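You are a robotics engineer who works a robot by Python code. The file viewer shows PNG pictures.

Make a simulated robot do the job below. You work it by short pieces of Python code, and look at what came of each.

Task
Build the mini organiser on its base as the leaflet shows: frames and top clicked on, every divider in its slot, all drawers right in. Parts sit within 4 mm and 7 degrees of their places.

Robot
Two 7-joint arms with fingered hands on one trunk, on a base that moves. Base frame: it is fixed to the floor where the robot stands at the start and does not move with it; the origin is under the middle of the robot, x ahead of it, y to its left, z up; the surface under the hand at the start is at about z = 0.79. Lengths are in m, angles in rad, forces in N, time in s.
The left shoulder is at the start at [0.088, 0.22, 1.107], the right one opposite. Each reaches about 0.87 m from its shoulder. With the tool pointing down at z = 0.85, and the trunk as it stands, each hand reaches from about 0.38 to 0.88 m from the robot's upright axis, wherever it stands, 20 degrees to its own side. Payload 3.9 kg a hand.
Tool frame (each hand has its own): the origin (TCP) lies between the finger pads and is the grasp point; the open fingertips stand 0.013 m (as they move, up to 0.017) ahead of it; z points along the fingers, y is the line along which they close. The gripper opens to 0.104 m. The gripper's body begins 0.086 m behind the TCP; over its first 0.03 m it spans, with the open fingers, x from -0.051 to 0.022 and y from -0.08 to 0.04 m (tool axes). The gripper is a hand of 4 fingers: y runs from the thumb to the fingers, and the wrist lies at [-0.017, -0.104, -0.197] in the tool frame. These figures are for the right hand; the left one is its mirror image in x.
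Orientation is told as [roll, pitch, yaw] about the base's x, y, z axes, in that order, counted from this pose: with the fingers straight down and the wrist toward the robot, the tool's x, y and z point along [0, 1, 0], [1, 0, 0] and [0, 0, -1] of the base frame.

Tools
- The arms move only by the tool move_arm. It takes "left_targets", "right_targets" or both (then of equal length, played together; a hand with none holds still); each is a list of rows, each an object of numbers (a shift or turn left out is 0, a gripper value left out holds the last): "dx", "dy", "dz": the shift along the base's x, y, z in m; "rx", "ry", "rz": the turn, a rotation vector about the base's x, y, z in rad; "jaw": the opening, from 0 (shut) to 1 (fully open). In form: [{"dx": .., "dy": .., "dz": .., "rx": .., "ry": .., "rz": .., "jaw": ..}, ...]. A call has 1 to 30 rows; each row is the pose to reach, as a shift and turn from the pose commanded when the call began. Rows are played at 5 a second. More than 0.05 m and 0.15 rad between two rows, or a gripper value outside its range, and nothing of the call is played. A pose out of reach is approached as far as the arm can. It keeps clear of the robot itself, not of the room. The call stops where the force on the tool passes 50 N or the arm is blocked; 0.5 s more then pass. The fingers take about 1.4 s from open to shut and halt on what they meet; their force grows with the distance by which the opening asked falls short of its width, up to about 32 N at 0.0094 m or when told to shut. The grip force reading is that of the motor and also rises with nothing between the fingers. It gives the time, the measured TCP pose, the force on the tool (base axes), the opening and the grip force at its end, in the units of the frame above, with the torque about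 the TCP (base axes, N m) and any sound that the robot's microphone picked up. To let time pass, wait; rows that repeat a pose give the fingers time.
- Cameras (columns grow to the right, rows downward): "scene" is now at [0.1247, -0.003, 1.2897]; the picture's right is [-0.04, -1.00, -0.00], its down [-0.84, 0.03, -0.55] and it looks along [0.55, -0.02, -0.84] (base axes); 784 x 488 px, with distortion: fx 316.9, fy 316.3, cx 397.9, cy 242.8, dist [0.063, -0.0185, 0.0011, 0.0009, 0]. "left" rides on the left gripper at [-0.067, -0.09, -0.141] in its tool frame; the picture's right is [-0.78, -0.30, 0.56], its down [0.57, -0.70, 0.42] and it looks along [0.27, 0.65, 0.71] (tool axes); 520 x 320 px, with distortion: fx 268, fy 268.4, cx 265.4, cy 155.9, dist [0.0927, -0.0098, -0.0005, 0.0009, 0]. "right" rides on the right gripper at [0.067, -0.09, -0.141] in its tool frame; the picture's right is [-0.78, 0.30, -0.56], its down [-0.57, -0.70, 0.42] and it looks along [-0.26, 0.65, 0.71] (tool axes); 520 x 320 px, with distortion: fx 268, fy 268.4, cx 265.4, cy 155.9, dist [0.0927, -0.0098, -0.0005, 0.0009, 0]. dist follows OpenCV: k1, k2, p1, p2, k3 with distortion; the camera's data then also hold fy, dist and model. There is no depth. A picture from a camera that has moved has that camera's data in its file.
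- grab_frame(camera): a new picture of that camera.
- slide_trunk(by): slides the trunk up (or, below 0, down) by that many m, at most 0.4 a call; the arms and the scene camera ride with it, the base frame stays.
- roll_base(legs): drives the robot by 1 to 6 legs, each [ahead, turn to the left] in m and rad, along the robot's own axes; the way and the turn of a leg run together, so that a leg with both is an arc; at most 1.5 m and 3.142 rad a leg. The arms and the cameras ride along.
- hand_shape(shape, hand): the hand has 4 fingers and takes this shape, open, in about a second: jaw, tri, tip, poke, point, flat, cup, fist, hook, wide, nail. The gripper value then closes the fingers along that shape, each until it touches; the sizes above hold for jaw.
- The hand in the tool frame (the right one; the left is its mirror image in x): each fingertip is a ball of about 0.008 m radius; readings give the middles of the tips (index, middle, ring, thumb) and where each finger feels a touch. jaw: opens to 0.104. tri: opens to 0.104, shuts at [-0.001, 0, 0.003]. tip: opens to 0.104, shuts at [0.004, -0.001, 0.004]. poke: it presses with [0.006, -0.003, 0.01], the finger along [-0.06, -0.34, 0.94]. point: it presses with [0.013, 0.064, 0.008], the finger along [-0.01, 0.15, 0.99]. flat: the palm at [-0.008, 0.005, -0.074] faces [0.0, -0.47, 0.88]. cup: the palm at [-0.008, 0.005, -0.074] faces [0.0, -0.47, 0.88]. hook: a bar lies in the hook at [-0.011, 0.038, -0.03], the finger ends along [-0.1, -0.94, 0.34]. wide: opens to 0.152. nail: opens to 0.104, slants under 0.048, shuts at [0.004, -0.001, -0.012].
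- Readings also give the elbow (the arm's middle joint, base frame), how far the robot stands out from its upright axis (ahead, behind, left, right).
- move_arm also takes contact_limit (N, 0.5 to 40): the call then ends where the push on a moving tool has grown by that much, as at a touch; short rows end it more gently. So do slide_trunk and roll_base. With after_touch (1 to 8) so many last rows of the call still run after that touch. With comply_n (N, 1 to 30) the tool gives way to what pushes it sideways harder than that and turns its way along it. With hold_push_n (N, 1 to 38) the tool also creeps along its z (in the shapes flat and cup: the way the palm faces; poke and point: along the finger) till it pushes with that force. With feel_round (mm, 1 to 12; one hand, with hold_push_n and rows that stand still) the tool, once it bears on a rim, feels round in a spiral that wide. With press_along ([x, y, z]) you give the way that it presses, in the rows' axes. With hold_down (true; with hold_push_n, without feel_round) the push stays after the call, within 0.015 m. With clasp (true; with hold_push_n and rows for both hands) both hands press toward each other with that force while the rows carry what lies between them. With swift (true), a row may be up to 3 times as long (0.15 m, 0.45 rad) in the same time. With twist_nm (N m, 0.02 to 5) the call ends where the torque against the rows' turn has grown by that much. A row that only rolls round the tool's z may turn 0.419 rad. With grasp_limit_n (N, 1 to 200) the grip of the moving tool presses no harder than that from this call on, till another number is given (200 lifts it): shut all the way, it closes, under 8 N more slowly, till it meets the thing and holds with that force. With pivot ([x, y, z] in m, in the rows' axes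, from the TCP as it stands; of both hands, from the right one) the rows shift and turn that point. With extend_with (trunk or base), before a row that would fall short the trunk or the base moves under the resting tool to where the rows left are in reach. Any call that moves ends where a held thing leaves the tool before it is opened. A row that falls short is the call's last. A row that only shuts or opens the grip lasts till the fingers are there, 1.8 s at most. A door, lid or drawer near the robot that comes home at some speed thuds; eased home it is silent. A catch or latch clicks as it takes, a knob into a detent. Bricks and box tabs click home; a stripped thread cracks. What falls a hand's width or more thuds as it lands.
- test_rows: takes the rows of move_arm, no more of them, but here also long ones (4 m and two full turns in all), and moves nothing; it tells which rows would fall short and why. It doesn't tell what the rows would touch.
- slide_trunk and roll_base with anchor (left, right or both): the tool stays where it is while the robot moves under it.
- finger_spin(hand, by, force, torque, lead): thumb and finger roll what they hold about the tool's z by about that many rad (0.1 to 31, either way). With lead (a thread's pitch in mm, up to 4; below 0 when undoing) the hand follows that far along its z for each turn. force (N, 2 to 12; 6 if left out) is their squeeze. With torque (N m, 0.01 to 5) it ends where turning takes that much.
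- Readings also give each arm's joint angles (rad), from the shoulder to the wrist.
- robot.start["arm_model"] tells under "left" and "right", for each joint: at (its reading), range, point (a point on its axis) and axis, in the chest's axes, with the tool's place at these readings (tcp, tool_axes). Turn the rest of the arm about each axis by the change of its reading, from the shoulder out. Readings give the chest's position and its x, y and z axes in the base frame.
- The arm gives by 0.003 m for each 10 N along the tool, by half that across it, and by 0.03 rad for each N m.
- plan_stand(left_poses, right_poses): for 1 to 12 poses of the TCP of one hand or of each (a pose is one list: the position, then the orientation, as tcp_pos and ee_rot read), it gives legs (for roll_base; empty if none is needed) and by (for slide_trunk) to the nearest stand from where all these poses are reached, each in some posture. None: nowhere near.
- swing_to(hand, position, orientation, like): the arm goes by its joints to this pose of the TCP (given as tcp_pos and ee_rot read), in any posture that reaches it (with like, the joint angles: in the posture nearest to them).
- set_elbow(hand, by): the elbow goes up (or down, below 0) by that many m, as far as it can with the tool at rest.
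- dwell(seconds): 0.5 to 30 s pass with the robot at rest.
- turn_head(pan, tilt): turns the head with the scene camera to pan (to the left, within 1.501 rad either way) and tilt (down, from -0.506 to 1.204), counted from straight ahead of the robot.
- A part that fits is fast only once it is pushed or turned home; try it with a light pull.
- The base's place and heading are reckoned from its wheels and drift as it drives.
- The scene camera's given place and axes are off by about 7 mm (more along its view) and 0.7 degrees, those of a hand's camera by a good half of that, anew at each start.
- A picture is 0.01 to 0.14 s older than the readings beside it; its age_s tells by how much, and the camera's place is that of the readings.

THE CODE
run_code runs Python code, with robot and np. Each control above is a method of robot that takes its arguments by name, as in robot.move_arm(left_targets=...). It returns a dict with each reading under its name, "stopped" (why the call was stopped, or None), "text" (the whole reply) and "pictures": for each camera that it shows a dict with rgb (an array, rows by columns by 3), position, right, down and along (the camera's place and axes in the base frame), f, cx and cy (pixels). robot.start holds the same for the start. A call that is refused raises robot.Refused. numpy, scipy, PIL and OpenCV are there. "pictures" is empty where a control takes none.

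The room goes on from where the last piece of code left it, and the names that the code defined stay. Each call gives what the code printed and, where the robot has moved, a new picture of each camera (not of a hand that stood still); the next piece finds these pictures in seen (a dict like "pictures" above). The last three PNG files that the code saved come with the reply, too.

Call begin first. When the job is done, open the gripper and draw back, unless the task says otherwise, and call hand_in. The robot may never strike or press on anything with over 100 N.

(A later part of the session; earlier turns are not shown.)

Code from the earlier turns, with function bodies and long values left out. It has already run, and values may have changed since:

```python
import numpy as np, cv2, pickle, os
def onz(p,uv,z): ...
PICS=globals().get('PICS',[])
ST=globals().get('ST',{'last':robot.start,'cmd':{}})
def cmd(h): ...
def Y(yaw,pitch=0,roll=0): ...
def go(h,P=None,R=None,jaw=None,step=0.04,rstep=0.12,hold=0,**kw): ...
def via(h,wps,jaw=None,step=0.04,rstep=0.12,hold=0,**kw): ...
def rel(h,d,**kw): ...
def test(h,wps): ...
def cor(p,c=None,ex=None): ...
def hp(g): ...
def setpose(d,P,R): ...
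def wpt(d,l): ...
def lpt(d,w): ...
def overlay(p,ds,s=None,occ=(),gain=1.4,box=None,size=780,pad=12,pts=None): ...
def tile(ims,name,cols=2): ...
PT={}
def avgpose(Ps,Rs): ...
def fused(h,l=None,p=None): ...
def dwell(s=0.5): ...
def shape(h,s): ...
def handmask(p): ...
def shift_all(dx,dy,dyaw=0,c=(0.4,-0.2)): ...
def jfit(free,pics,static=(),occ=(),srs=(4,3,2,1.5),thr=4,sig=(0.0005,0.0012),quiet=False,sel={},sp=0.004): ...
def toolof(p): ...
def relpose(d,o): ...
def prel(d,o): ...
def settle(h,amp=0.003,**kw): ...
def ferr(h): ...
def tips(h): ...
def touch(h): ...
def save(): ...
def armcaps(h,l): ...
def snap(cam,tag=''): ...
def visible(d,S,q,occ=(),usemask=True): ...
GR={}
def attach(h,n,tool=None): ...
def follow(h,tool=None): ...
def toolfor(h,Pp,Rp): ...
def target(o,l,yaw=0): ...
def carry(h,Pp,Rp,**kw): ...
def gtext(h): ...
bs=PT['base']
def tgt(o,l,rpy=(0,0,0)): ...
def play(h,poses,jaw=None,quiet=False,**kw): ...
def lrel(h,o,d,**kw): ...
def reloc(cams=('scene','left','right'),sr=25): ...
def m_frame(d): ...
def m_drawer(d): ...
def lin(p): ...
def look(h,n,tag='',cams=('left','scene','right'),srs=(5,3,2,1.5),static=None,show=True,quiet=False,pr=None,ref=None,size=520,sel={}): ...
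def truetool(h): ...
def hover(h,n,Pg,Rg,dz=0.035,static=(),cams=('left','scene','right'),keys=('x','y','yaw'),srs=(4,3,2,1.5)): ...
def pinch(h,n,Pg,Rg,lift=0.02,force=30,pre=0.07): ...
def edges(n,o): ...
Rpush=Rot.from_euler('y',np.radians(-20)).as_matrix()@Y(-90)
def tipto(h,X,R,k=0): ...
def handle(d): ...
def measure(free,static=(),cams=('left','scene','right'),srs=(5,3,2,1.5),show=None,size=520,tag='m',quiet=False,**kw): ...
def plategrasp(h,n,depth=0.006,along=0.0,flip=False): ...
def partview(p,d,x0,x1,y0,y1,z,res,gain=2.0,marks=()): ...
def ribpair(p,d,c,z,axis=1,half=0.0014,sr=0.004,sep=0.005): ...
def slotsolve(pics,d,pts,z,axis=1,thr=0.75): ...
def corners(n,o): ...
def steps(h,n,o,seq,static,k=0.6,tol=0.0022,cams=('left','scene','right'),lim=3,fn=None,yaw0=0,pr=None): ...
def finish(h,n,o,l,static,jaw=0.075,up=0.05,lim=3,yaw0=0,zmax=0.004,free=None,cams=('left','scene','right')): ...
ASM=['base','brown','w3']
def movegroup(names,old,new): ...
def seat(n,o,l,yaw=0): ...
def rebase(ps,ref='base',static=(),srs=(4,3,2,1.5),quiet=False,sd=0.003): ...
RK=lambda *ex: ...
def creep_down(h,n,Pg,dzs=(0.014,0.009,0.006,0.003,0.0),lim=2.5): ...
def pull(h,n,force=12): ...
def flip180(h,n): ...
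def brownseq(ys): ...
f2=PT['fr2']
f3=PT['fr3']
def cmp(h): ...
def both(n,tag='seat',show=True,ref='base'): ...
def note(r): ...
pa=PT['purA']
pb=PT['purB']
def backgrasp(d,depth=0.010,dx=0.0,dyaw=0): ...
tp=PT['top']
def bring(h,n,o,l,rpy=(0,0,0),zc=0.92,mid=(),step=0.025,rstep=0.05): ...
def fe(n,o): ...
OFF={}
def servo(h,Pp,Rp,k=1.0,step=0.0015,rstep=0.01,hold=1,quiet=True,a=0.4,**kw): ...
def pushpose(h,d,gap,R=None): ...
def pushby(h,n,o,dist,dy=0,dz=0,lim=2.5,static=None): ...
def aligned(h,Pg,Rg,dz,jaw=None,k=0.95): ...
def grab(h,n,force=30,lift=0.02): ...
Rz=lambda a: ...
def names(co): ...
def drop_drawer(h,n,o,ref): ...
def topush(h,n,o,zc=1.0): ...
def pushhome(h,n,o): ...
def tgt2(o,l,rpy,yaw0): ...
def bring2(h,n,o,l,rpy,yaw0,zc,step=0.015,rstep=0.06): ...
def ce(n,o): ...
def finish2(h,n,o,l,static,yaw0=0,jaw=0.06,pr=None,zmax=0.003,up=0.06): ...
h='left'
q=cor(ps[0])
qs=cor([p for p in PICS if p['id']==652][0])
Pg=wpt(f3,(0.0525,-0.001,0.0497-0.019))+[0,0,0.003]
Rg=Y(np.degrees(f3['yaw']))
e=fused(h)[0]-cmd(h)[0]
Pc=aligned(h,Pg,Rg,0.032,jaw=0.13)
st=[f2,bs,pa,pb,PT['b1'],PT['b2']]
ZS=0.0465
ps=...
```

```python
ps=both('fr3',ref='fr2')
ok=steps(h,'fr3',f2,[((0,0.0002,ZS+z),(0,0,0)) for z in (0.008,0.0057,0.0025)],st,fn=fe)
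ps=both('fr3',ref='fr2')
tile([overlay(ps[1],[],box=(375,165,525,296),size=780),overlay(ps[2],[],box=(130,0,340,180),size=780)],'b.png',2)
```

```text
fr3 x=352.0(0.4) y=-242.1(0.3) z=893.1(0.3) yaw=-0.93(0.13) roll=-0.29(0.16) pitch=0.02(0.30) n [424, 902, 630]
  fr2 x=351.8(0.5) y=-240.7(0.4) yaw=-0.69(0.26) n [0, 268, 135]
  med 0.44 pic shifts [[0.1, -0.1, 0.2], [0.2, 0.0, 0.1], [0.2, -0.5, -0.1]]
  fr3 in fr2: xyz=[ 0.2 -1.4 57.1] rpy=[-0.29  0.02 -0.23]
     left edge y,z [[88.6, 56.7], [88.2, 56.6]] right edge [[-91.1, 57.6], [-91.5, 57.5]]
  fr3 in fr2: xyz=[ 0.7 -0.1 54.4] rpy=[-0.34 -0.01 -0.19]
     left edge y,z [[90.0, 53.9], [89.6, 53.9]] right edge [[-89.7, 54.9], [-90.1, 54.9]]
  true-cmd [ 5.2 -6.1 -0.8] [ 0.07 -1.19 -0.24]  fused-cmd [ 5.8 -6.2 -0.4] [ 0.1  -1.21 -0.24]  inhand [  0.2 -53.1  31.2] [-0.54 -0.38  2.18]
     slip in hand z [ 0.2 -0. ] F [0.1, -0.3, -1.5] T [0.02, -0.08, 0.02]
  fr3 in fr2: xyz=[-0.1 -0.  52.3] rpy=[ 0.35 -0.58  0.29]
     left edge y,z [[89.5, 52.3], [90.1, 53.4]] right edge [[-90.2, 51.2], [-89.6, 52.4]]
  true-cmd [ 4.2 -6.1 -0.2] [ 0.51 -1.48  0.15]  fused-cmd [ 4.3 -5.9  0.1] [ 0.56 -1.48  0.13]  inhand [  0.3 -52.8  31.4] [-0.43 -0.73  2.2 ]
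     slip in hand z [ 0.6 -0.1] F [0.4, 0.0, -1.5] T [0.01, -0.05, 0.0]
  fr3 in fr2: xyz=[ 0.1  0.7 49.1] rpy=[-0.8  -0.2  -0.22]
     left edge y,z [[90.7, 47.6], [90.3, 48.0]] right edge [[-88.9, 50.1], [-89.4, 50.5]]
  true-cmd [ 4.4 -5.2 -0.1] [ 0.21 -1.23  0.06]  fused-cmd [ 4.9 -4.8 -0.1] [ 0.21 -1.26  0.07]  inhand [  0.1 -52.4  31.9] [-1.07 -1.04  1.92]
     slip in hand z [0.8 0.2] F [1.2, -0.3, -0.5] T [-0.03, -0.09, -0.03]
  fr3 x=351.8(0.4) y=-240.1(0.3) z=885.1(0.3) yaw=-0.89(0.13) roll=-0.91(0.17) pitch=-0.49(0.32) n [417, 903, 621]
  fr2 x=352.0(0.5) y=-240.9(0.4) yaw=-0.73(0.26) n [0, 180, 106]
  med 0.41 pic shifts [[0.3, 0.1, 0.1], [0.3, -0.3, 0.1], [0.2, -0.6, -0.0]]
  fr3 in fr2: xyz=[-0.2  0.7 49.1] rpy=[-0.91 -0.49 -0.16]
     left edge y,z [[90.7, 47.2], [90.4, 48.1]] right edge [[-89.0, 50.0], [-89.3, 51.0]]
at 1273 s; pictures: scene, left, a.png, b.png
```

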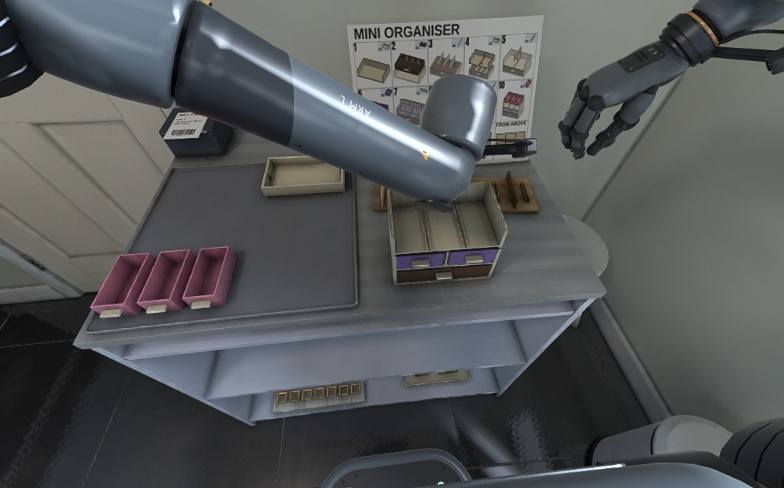

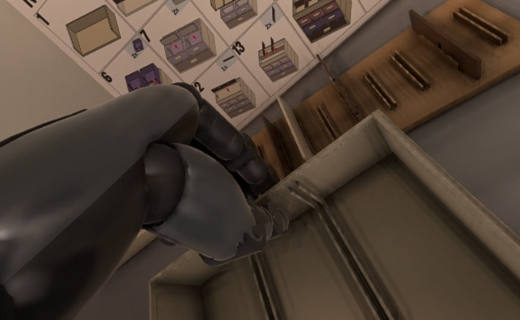

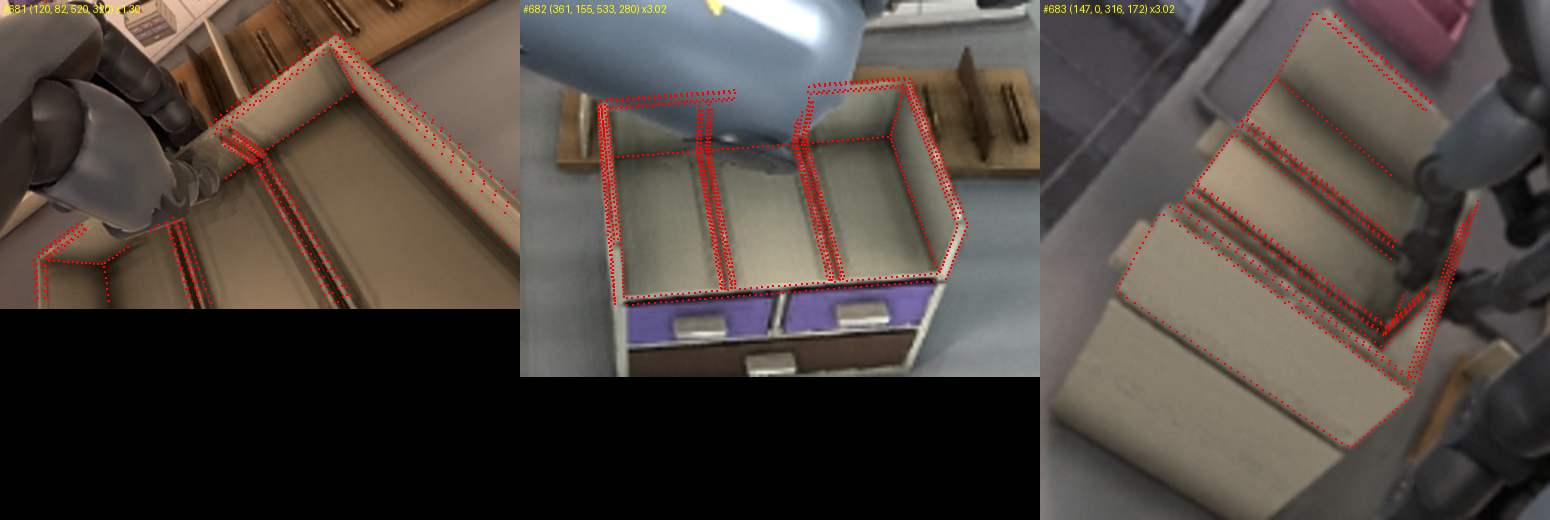

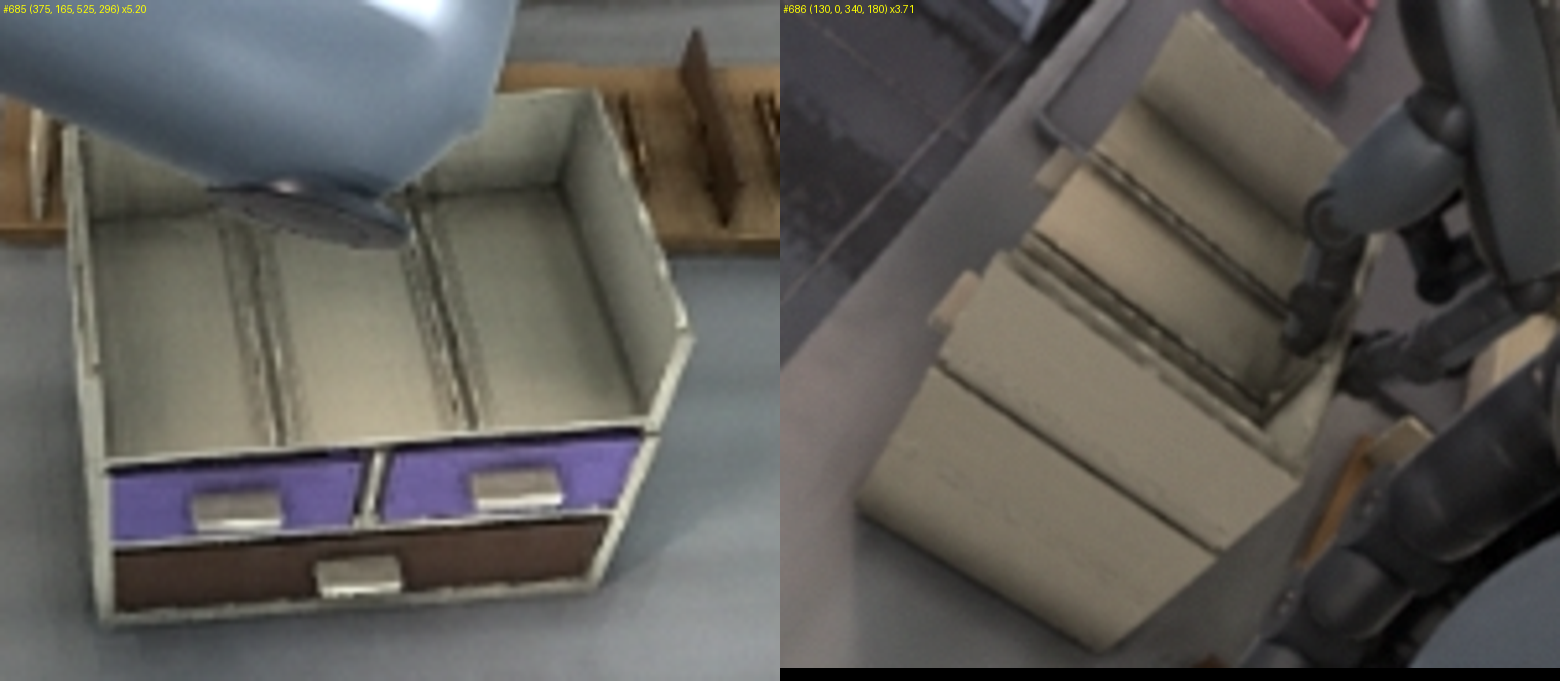

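```python
r=lrel(h,f2,(0,-0.0009,0),step=0.0005,contact_limit=3,hold=1,quiet=True)
r=lrel(h,f2,(0,0,-0.002),step=0.0007,contact_limit=4,hold=2); 
ps=both('fr3',ref='fr2'); print(ST['last']['left_ft_force'],ST['last']['left_ft_torque'])
tile([overlay(ps[1],[],box=(375,165,525,296),size=780),overlay(ps[2],[],box=(130,0,340,180),size=780)],'b.png',2)
```

```text
left t=1275 P=[ 0.4069 -0.244   0.9144] rpy=[ 0.2  0.9 -2.8] err=[ 6.6 -5.4  0.1] rerr=[ 0.1 -1.2  0.1] F=[1.3, -0.7, 1.1] T=[0.01, -0.07, 0.02] gap=0.0 grip=30.1
  fr3 x=352.5(0.4) y=-240.2(0.3) z=884.7(0.4) yaw=-1.44(0.14) roll=-1.05(0.17) pitch=0.55(0.32) n [416, 899, 634]
  fr2 x=352.1(0.5) y=-240.5(0.4) yaw=-0.73(0.25) n [0, 194, 92]
  med 0.42 pic shifts [[0.3, 0.2, 0.0], [0.2, -0.3, 0.2], [0.2, -0.6, 0.0]]
  fr3 in fr2: xyz=[ 0.4  0.3 48.7] rpy=[-1.05  0.55 -0.72]
     left edge y,z [[90.8, 47.6], [89.5, 46.5]] right edge [[-88.8, 50.9], [-90.2, 49.8]]
[1.3, -0.7, 1.1] [0.01, -0.07, 0.02]
at 1275 s; pictures: scene, b.png
```

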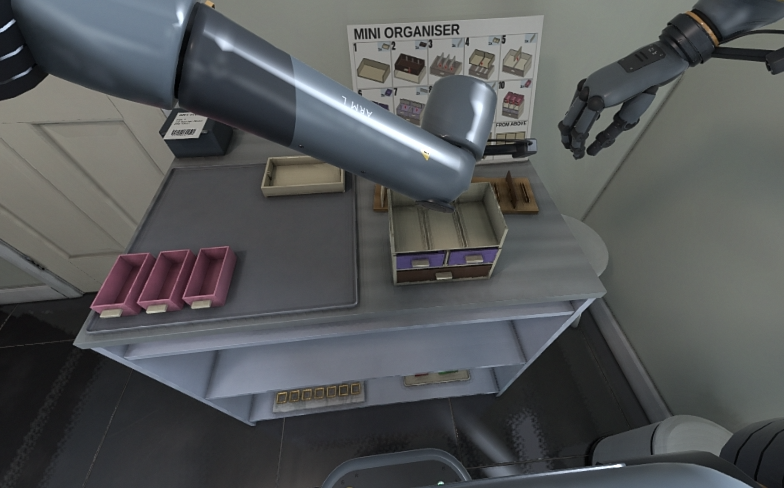

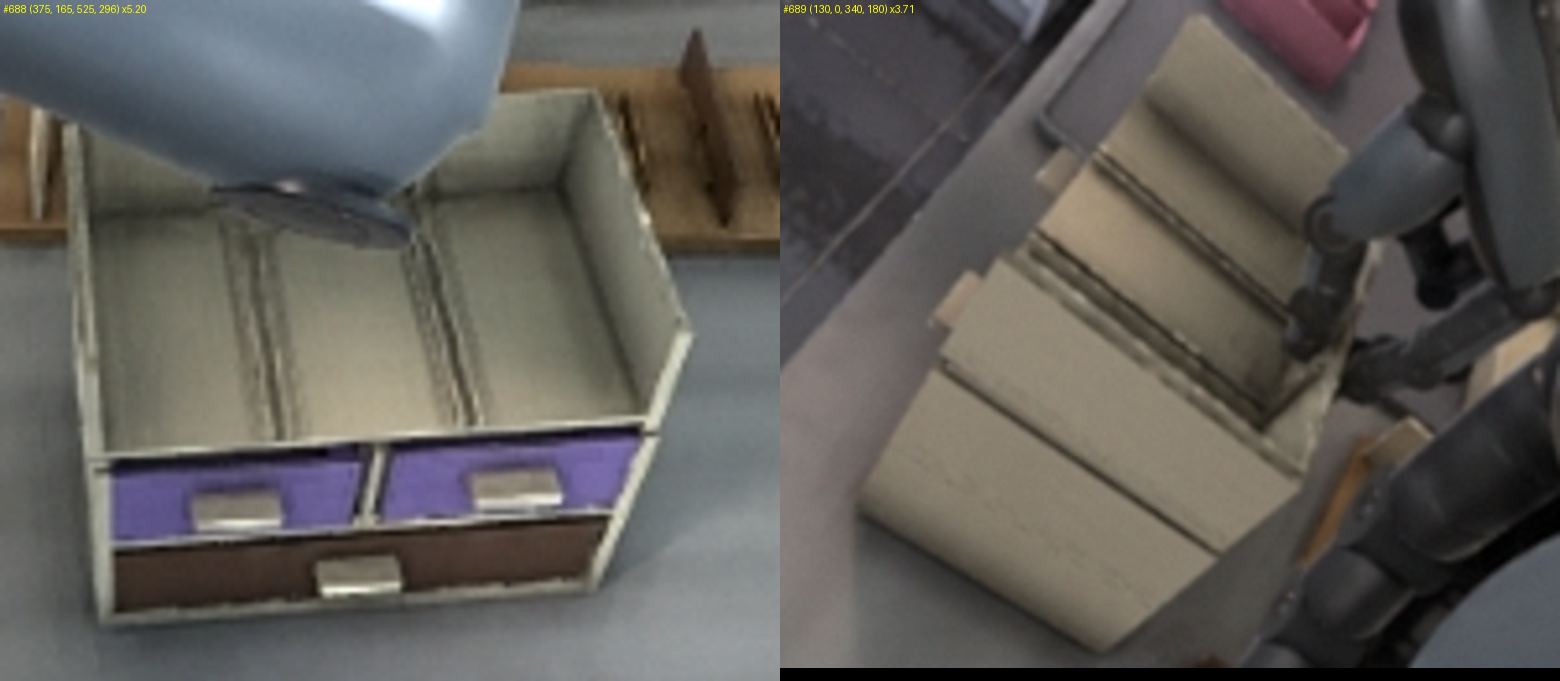

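```python
OFF.pop(h,None)
r=servo(h,*tgt(f2,(0.0002,-0.0006,0.0497),(-0.5,0,0.1)),step=0.0007,rstep=0.004,contact_limit=3,hold=2); dwell()
ps=both('fr3',ref='fr2'); print(ST['last']['left_ft_force'],ST['last']['left_ft_torque']); cmp(h)
tile([overlay(ps[1],[],box=(375,165,525,296),size=780),overlay(ps[2],[],box=(130,0,340,180),size=780)],'b.png',2)
```

```text
fr3 x=353.0(0.4) y=-242.0(0.3) z=883.8(0.4) yaw=-0.90(0.17) roll=-0.31(0.18) pitch=0.19(0.36) n [392, 859, 607]
  fr2 x=352.9(0.6) y=-239.8(0.4) yaw=-0.97(0.30) n [0, 252, 53]
  med 0.52 pic shifts [[-0.1, 0.3, 0.2], [-0.1, -0.0, -0.0], [-0.1, 0.1, -0.0]]
  fr3 in fr2: xyz=[ 0.1 -2.2 47.8] rpy=[-0.31  0.19  0.07]
     left edge y,z [[87.6, 47.5], [87.8, 47.1]] right edge [[-92.1, 48.4], [-91.9, 48.1]]
[-0.5, 1.6, -0.3] [0.0, -0.01, -0.06]
  true-cmd [ 5.9 -6.1 -1.3] [ 0.33 -1.16  0.06]  fused-cmd [ 6.4 -6.2 -1.3] [ 0.32 -1.14  0.06]  inhand [  1.5 -53.6  31.1] [-1.26 -0.    1.1 ]
at 1277 s; pictures: scene, b.png
```

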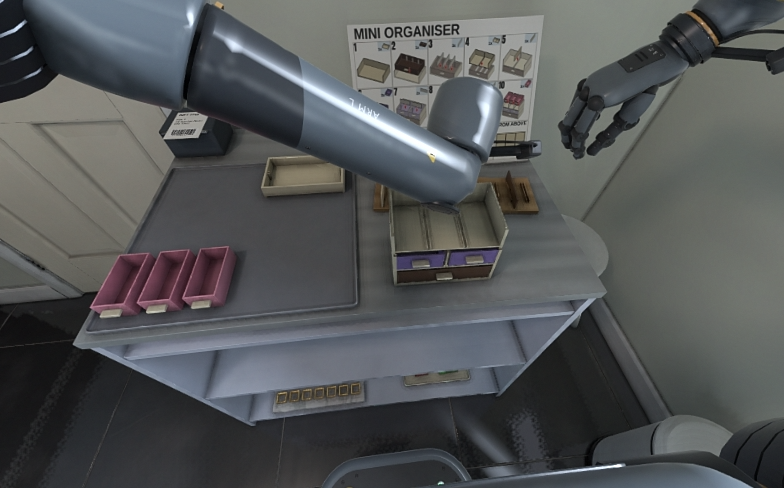

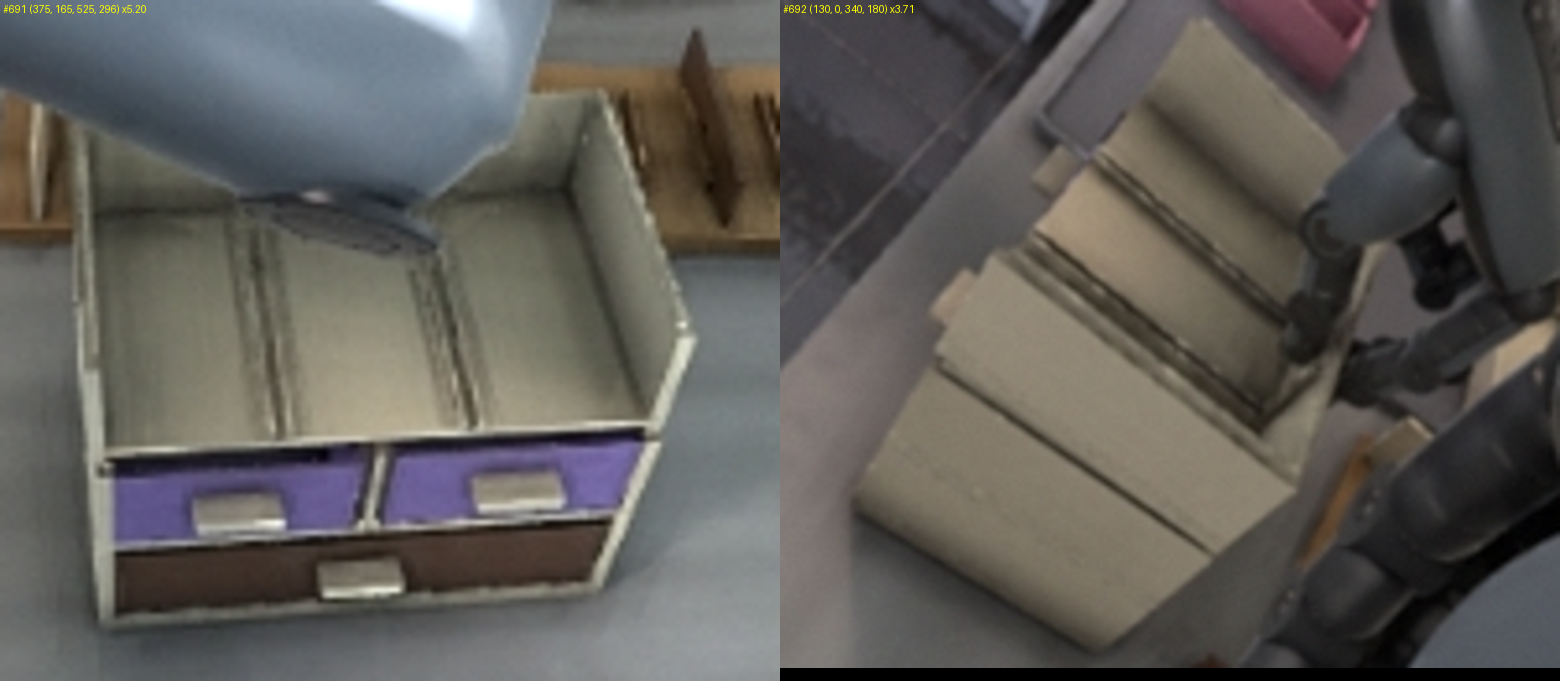

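```python
r=lrel(h,f2,(0,0.0005,-0.0008),step=0.0005,contact_limit=4,hold=1,quiet=True)
r=rel(h,(0,0,0),jaw=0.15,hold=3); GR.pop(h); print(gtext(h))
rel(h,(0,0,0.024),step=0.003,contact_limit=3,quiet=True); rel(h,(0,0,0.02),step=0.01,hold=1,quiet=True); dwell()
ps=both('fr3',ref='fr2')
tile([overlay(ps[1],[],box=(375,165,525,296),size=780),overlay(ps[2],[],box=(130,0,340,180),size=780)],'b.png',2)
```

```text
left t=1280 P=[ 0.4073 -0.2463  0.9145] rpy=[ 0.9  0.2 -2.1] err=[ 6.5 -7.  -0.6] rerr=[ 0.3 -1.2 -0.1] F=[0.2, 0.4, -0.8] T=[0.01, -0.02, 0.04] gap=0.0158 grip=0.1
left_finger_gap: 0.0158 | left_grip_force: 0.1 | left_fingertips: [[-0.0081, 0.0157, 0.0038], [0.0113, 0.0146, 0.0041], [0.0296, -0.007, -0.054], [0.0009, -0.0169, 0.0025]]
  fr3 x=353.3(0.4) y=-242.2(0.3) z=883.5(0.4) yaw=-2.01(0.15) roll=-0.91(0.18) pitch=-0.45(0.32) n [394, 1000, 720]
  fr2 x=353.4(0.5) y=-239.6(0.4) yaw=-1.16(0.28) n [0, 256, 54]
  med 0.47 pic shifts [[0.2, 0.2, 0.2], [0.1, 0.1, -0.1], [-0.0, 0.3, -0.1]]
  fr3 in fr2: xyz=[-0.  -2.5 47.5] rpy=[-0.91 -0.45 -0.84]
     left edge y,z [[88.1, 45.7], [86.5, 46.5]] right edge [[-91.5, 48.5], [-93.2, 49.4]]
at 1283 s; pictures: scene, left, b.png
```

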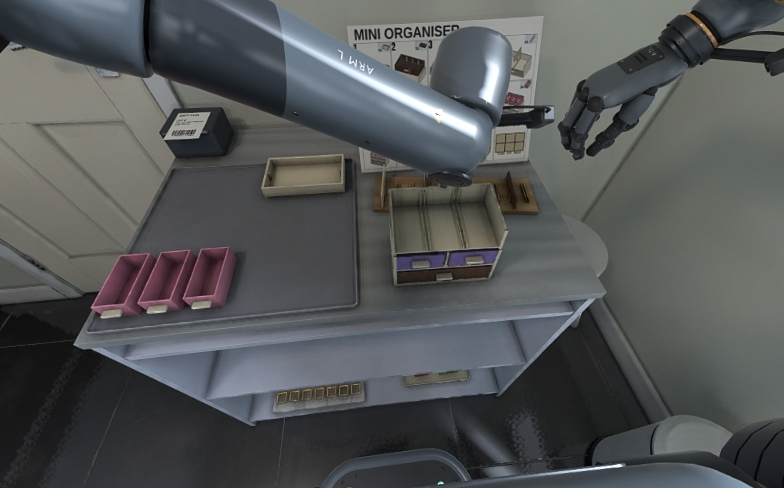

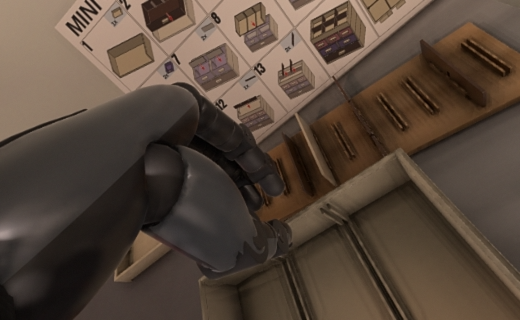

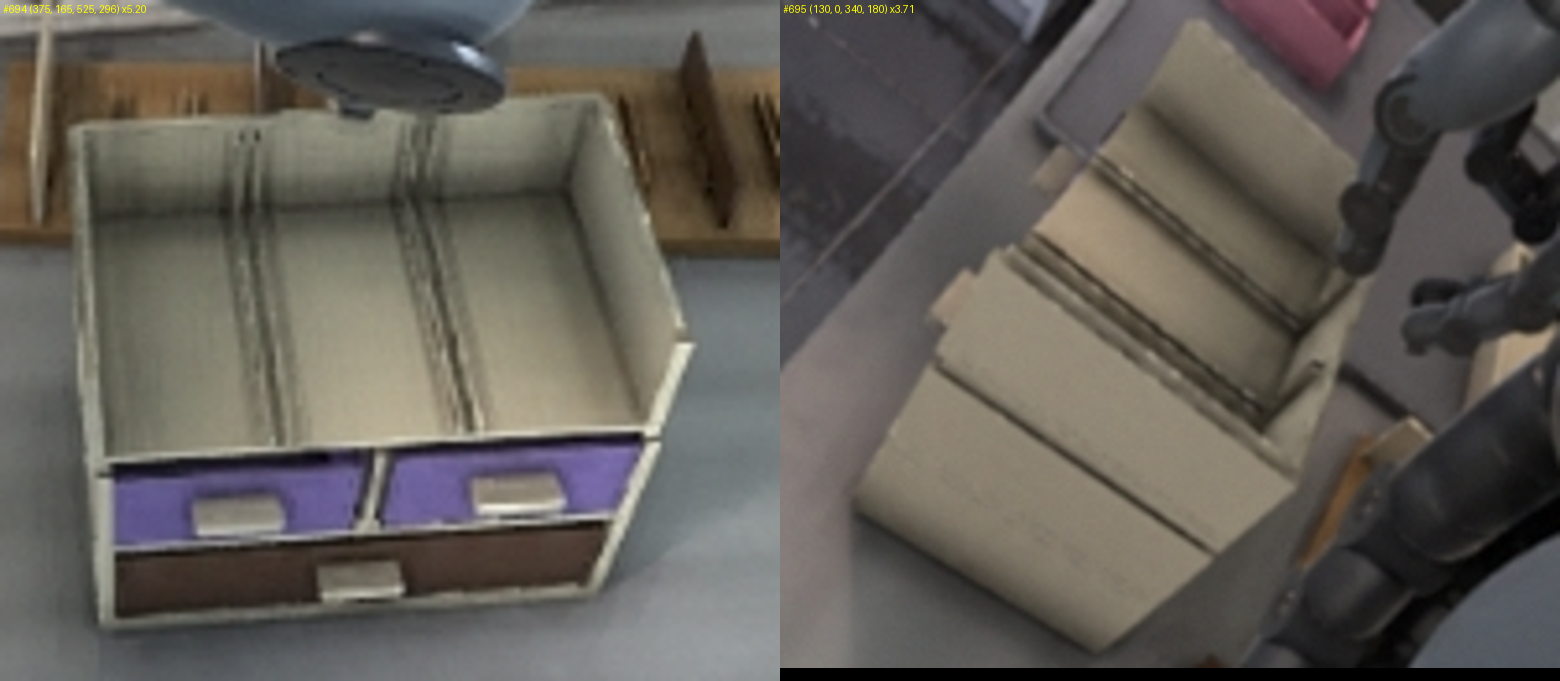

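```python
def presson(h,d,l,lim=15,zfloor=0.0065):
    Pp=wpt(d,(l[0],l[1],zfloor)); e=(fused(h)[0]-cmd(h)[0])*[1,1,0]; Pp=Pp-e
    go(h,np.r_[Pp[:2],cmd(h)[0][2]],Y(np.degrees(d['yaw'])),step=0.01,quiet=True)
    r=go(h,Pp+[0,0,0.018],step=0.005,contact_limit=3,hold=1,quiet=True)
    if r['stopped']: print('early touch',(lpt(d,tips(h))*1000).round(1)); return r
    r=go(h,Pp+[0,0,0.002],step=0.001,contact_limit=lim,hold=1); print((lpt(d,tips(h))*1000).round(1)); return r
rel(h,(0,0,0.008),jaw=0,hold=2,grasp_limit_n=12,quiet=True)
r=presson(h,f3,(-0.010,-0.002))
ps=[snap(c,'press') for c in ('left','scene','right')]
tile([overlay(ps[1],[],box=(375,165,525,296),size=780),overlay(ps[2],[],box=(130,0,340,180),size=780)],'b.png',2)
```

```text
STOP stopped in row 13 (left hand): the force on the tool changed by as much as was asked; the comma
left t=1292 P=[ 0.3437 -0.2446  0.9041] rpy=[ 0.1 -1.3 -1.9] err=[ 5.6 -6.4  0. ] rerr=[ 0.  -1.3  0.1] F=[0.7, -0.3, 2.3] T=[-0.04, -0.02, 0.0] gap=0.0 grip=12.0
[[ -5.5  -8.7  17.1]
 [ -8.3   8.2  17.4]
 [-16.3  26.4  85.1]
 [-13.6  -1.7  18.3]]
at 1292 s; pictures: scene, left, b.png
```

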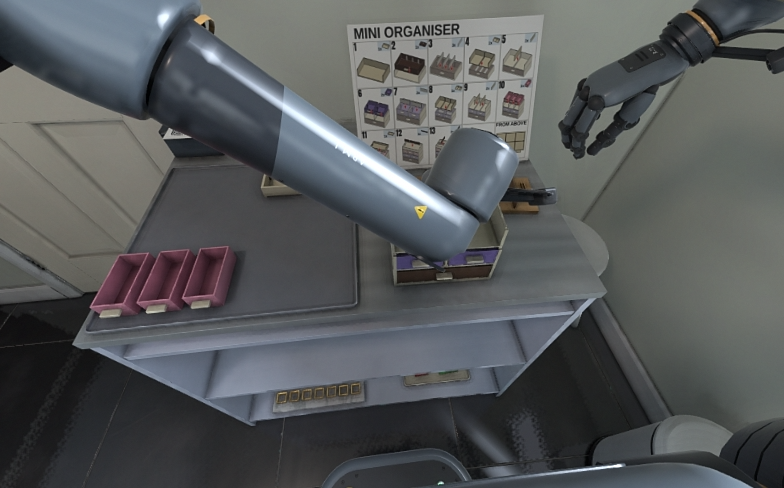

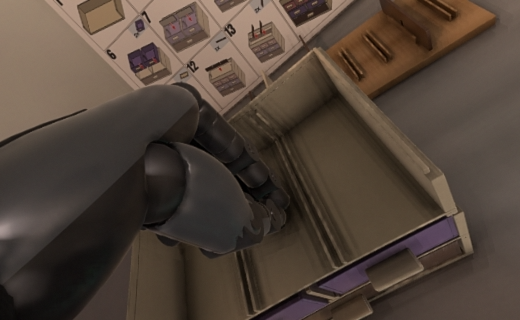

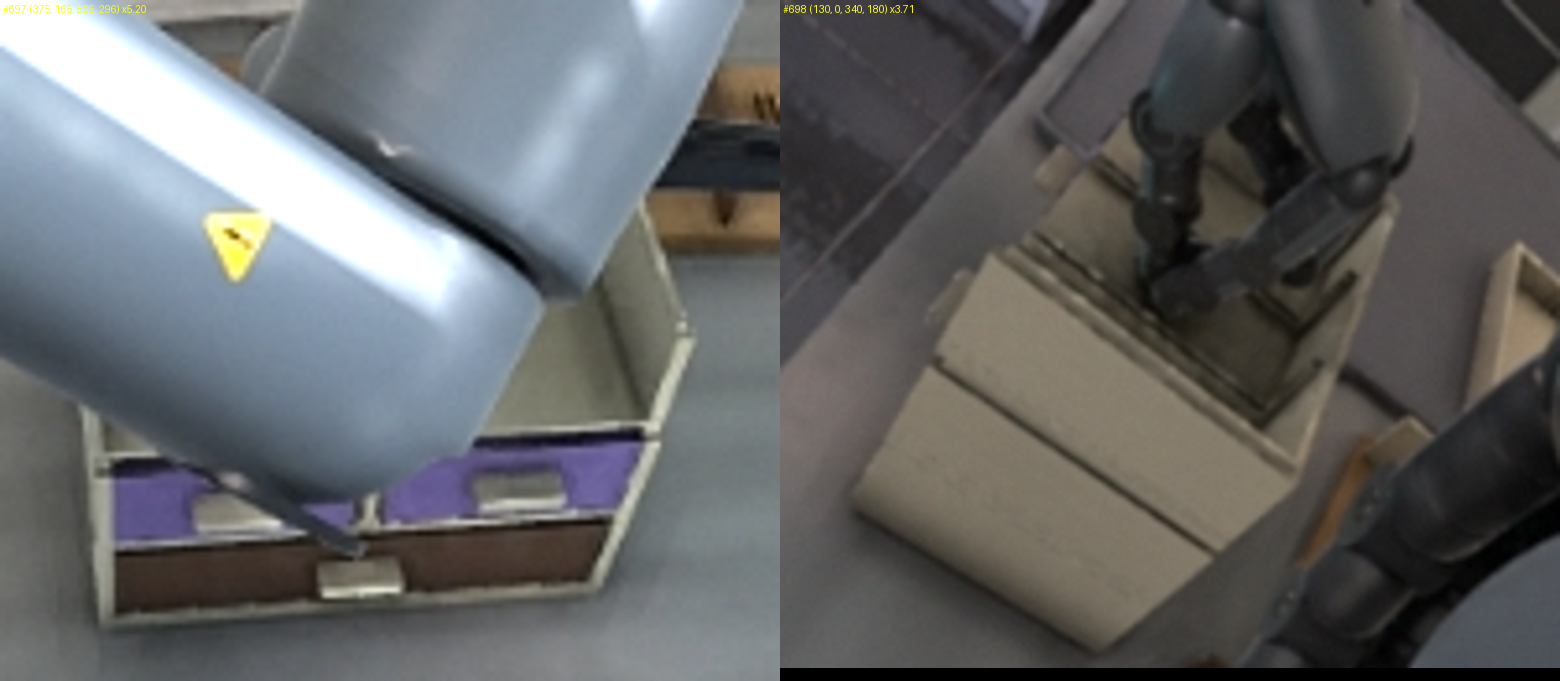

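```python
tile([overlay(ps[0],[],box=(380,150,500,270),size=700),overlay(ps[0],[],box=(270,240,390,320),size=700)],'a.png',2)
rel(h,(0,0,0.012),step=0.003,quiet=True); rel(h,(0,0,0.085),step=0.015,quiet=True)
# low frontal view with the left hand camera (same tilt as for pushing)
Pv=np.array([0.235,-0.215,0.955])
wp=[(np.array([0.29,-0.22,1.01]),Y(-45)),(Pv+[0,0,0.04],Rpush),(Pv,Rpush)]
t=test(h,wp); print(t[:200])
if t.startswith('every'):
    via(h,wp,step=0.02,rstep=0.07,hold=1,quiet=True); dwell()
    ps=both('fr3',ref='fr2')
    tile([overlay(ps[0],[],box=(130,130,420,320),size=1160)],'b.png',1)
```

```text
every row is in reach
left fingertips at the last pose, as now bent (base frame): [[0.235, -0.225, 0.948], [0.252, -0.223, 0.955], [0.246, -0.214, 1.024], [0.241, -0.216, 0.952]]
  fr3 x=352.9(0.5) y=-242.0(0.5) z=883.5(0.4) yaw=-2.32(0.16) roll=-1.12(0.19) pitch=-0.16(0.30) n [234, 172, 870]
  fr2 x=353.3(0.5) y=-239.0(0.6) yaw=-1.36(0.23) n [94, 80, 52]
  med 0.36 pic shifts [[0.1, 0.1, -0.2], [0.1, 0.2, -0.0], [0.2, 0.2, -0.0]]
  fr3 in fr2: xyz=[-0.4 -3.  47.5] rpy=[-1.12 -0.16 -0.97]
     left edge y,z [[87.7, 45.6], [85.9, 45.9]] right edge [[-91.9, 49.1], [-93.8, 49.4]]
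at 1301 s; pictures: scene, left, a.png, b.png
```

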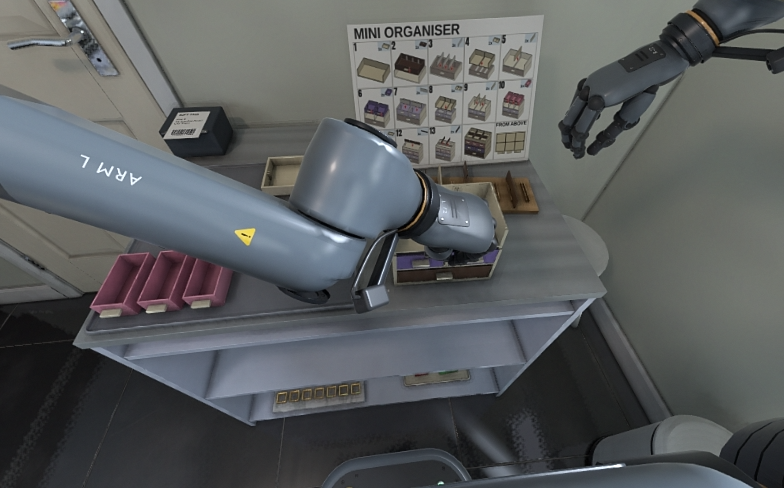

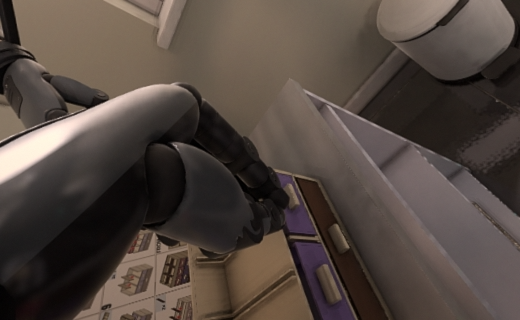

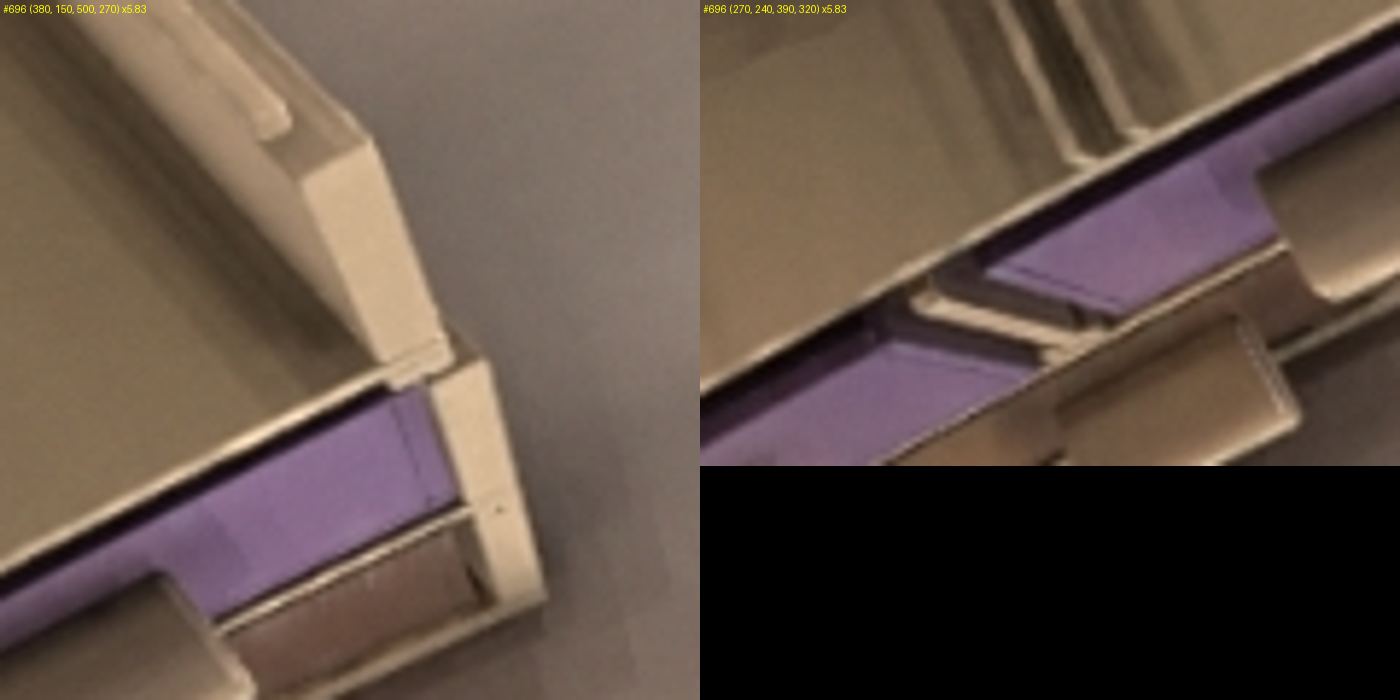

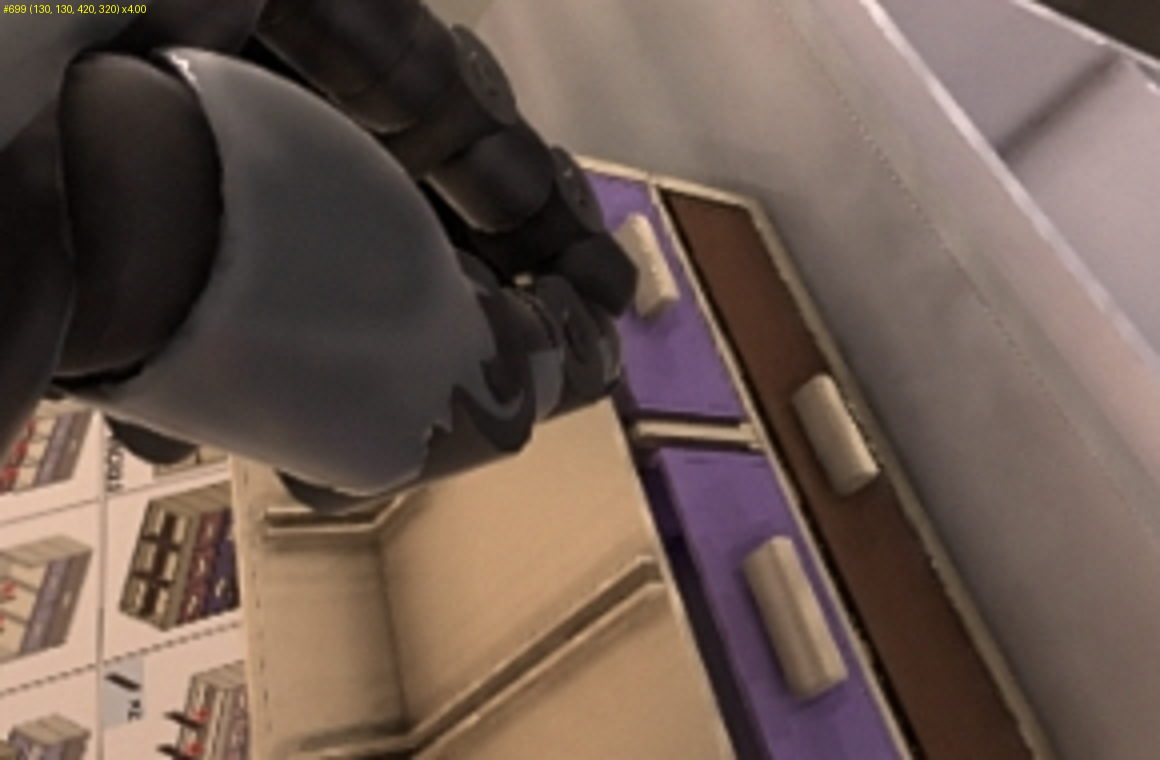

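```python
via(h,[(np.array([0.27,-0.18,1.04]),Rpush),(np.array([0.37,-0.07,1.04]),Y(-75)),(np.array([0.385,-0.05,0.985]),Y(-75))],step=0.02,rstep=0.07,hold=1,quiet=True); dwell()
ps=[snap(c,'seam') for c in ('left','scene','right')]
others=[PT[n] for n in PT if n not in ('base','fr2')]
SK=dict(bs); SK.update(name='stack',H=0.0927,x=0.3522,y=-0.2418,yaw=np.radians(-1.0))
for k_ in [k_ for k_ in SK if k_.startswith('_')]: SK.pop(k_)
jfit([(SK,['x','y','yaw']),(f3,['x','y','z','yaw','roll','pitch'])],ps,static=[PT['b1'],PT['b2'],tp],occ=others+[SK],srs=(3,2,1.5,1.2)); prel(f3,SK)
tile([overlay(p,[f3,SK],occ=others+[SK],size=520) for p in ps],'a.png',3)
tile([overlay(ps[0],[],box=(250,0,480,260),size=700),overlay(ps[1],[],box=(375,165,525,296),size=780)],'b.png',2)
```

```text
stack x=351.5(0.3) y=-241.3(0.3) yaw=-1.06(0.16) n [98, 225, 132]
  fr3 x=353.0(0.3) y=-240.3(0.3) z=883.1(0.3) yaw=-2.34(0.09) roll=-1.09(0.13) pitch=-0.51(0.24) n [841, 1009, 836]
  med 0.37 pic shifts [[-0.2, 0.1, -0.0], [-0.0, 0.1, 0.1], [0.2, -0.2, 0.1]]
  fr3 in stack: xyz=[ 1.4  1.  93.6] rpy=[-1.09 -0.51 -1.27]
at 1306 s; pictures: scene, left, a.png, b.png
```

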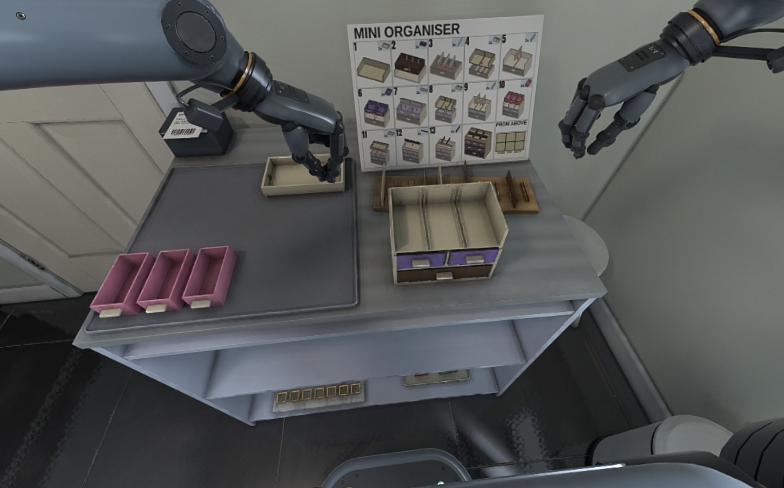

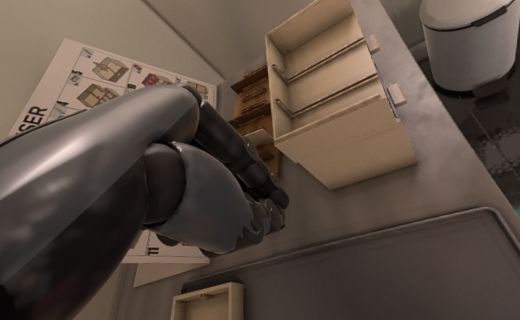

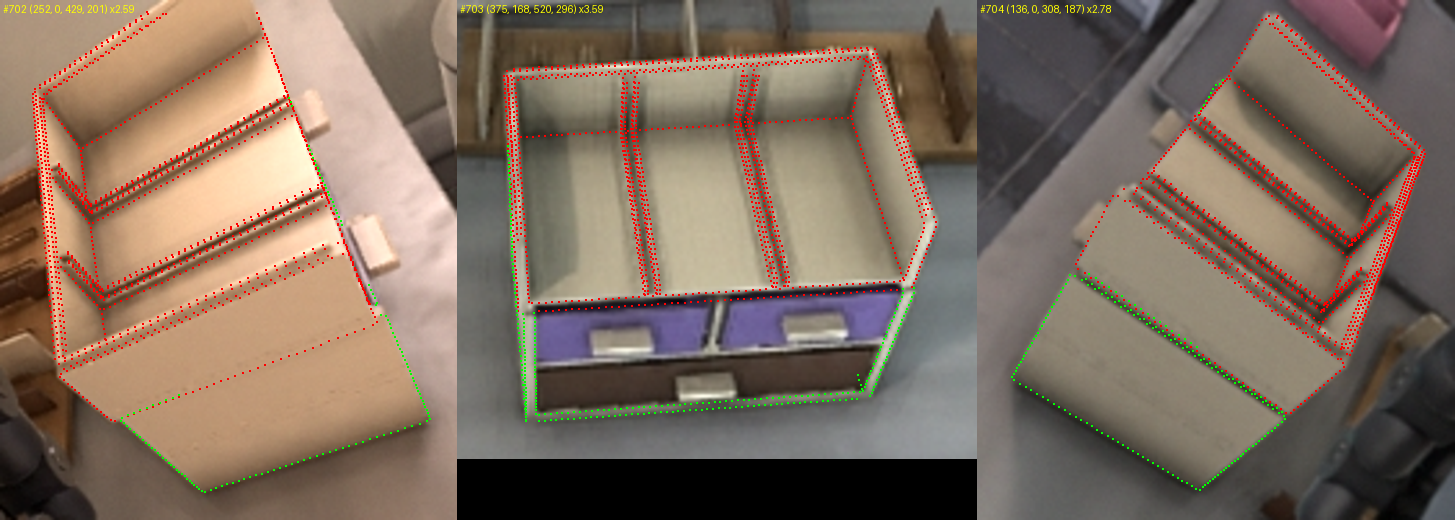

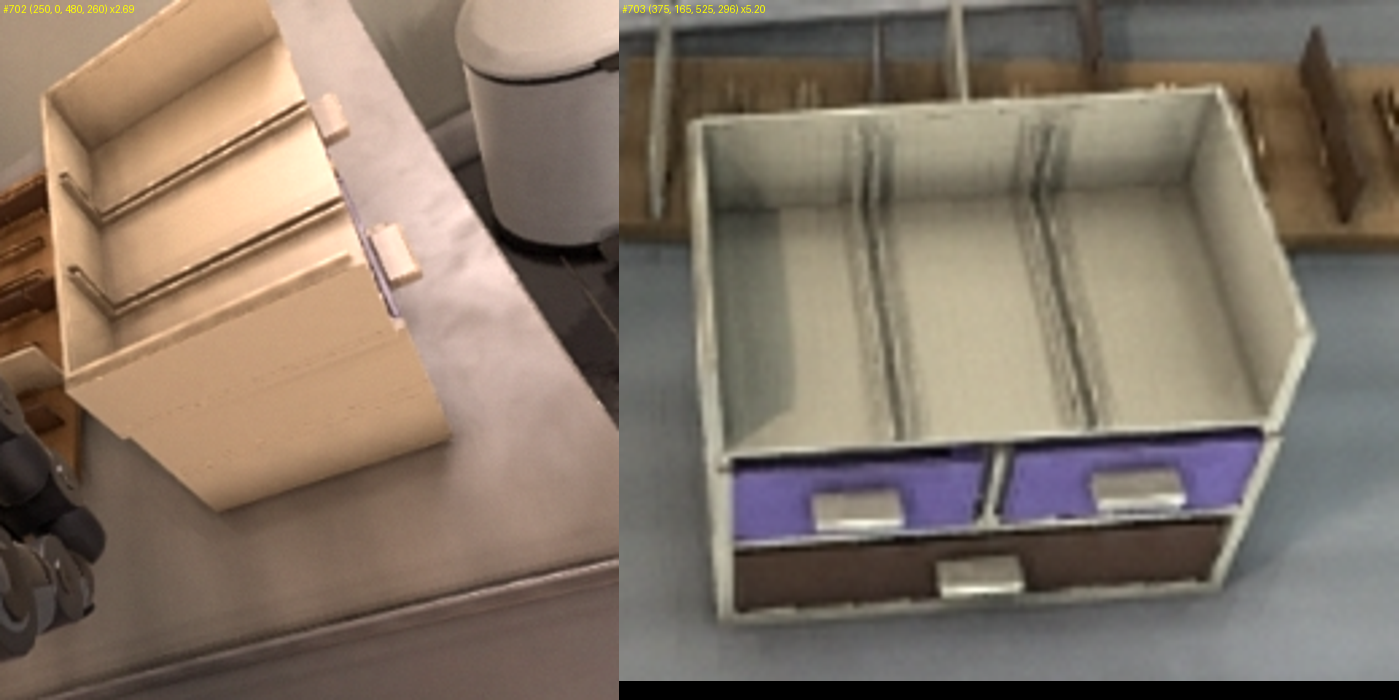

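```python
def syncstack():
    o=dict(bs); bs['x'],bs['y'],bs['yaw']=SK['x'],SK['y'],SK['yaw']; movegroup([m for m in ASM if m!='base'],o,bs)
def restack(free=(),tag='stack',srs=(3,2,1.5,1.2),show=True,static=None,cams=('left','scene','right')):
    ps=[snap(c,tag) for c in cams]; inside_=[n for n in ASM if PT[n]['type']=='frame' or n=='top']
    oc=[PT[n] for n in PT if n not in inside_]+[SK]
    jfit([(SK,dict(x=0.002,y=0.002,yaw=0.012))]+list(free),ps,static=static if static is not None else RK()+([tp] if 'top' not in ASM and all(d_ is not tp for d_,_ in free) else []),occ=oc,srs=srs)
    syncstack()
    for d_,_ in free: prel(d_,SK)
    if show: tile([overlay(p,[d_ for d_,_ in free]+[SK],occ=oc,size=520) for p in ps],'a.png',3)
    return ps
# put the assembled parts back on their nominal places in the stack
bs['x'],bs['y'],bs['yaw']=SK['x'],SK['y'],SK['yaw']
seat('fr2',bs,(0,0,0.0465)); seat('brown',bs,(-0.0019,0,0.0065)); seat('b3',f2,(-0.0023,0,0.007)); seat('purA',f2,(-0.0019,0.0448,0.0065)); seat('purB',f2,(-0.0019,-0.0448,0.0065))
setpose(PT['s1'],*tgt2(pa,(0,0,0.0025),(0,0,0),90)); setpose(PT['s2'],*tgt2(pb,(0,0,0.0025),(0,0,0),90))
Pg=wpt(f3,(0.0525,0.060,0.034))+[0,0,0.003]; Rg=Y(-2)
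via(h,[(np.array([0.39,-0.12,1.03]),Y(-30)),(Pg+[0,0,0.10],Rg),(Pg+[0,0,0.045],Rg)],jaw=0.15,step=0.015,rstep=0.07,quiet=True); settle(h,0.002); dwell()
Pc=aligned(h,Pg,Rg,0.03)
ok=creep_down(h,'fr3',Pc,dzs=(0.022,0.014,0.007,0.0)); print(ok)
```

```text
offset [ 5.7 -4.7 -1.1]
0.022 idx [69.3 51.8 54.1] mid [69.  70.5 54.2] thumb [36.  59.3 54.8] [0.4, -0.1, 0.3] []
0.014 idx [70.2 50.5 45.4] mid [69.9 69.2 45.5] thumb [37. 58. 46.] [0.0, 0.7, -0.3] []
0.007 idx [69.  52.5 38. ] mid [68.7 71.2 38.1] thumb [35.7 60.  38.7] [0.3, 0.3, 0.4] []
0.0 idx [69.2 52.7 32. ] mid [68.9 71.4 32.1] thumb [35.9 60.1 32.7] [0.0, 0.7, -0.1] []
True
at 1320 s; pictures: scene, left
```

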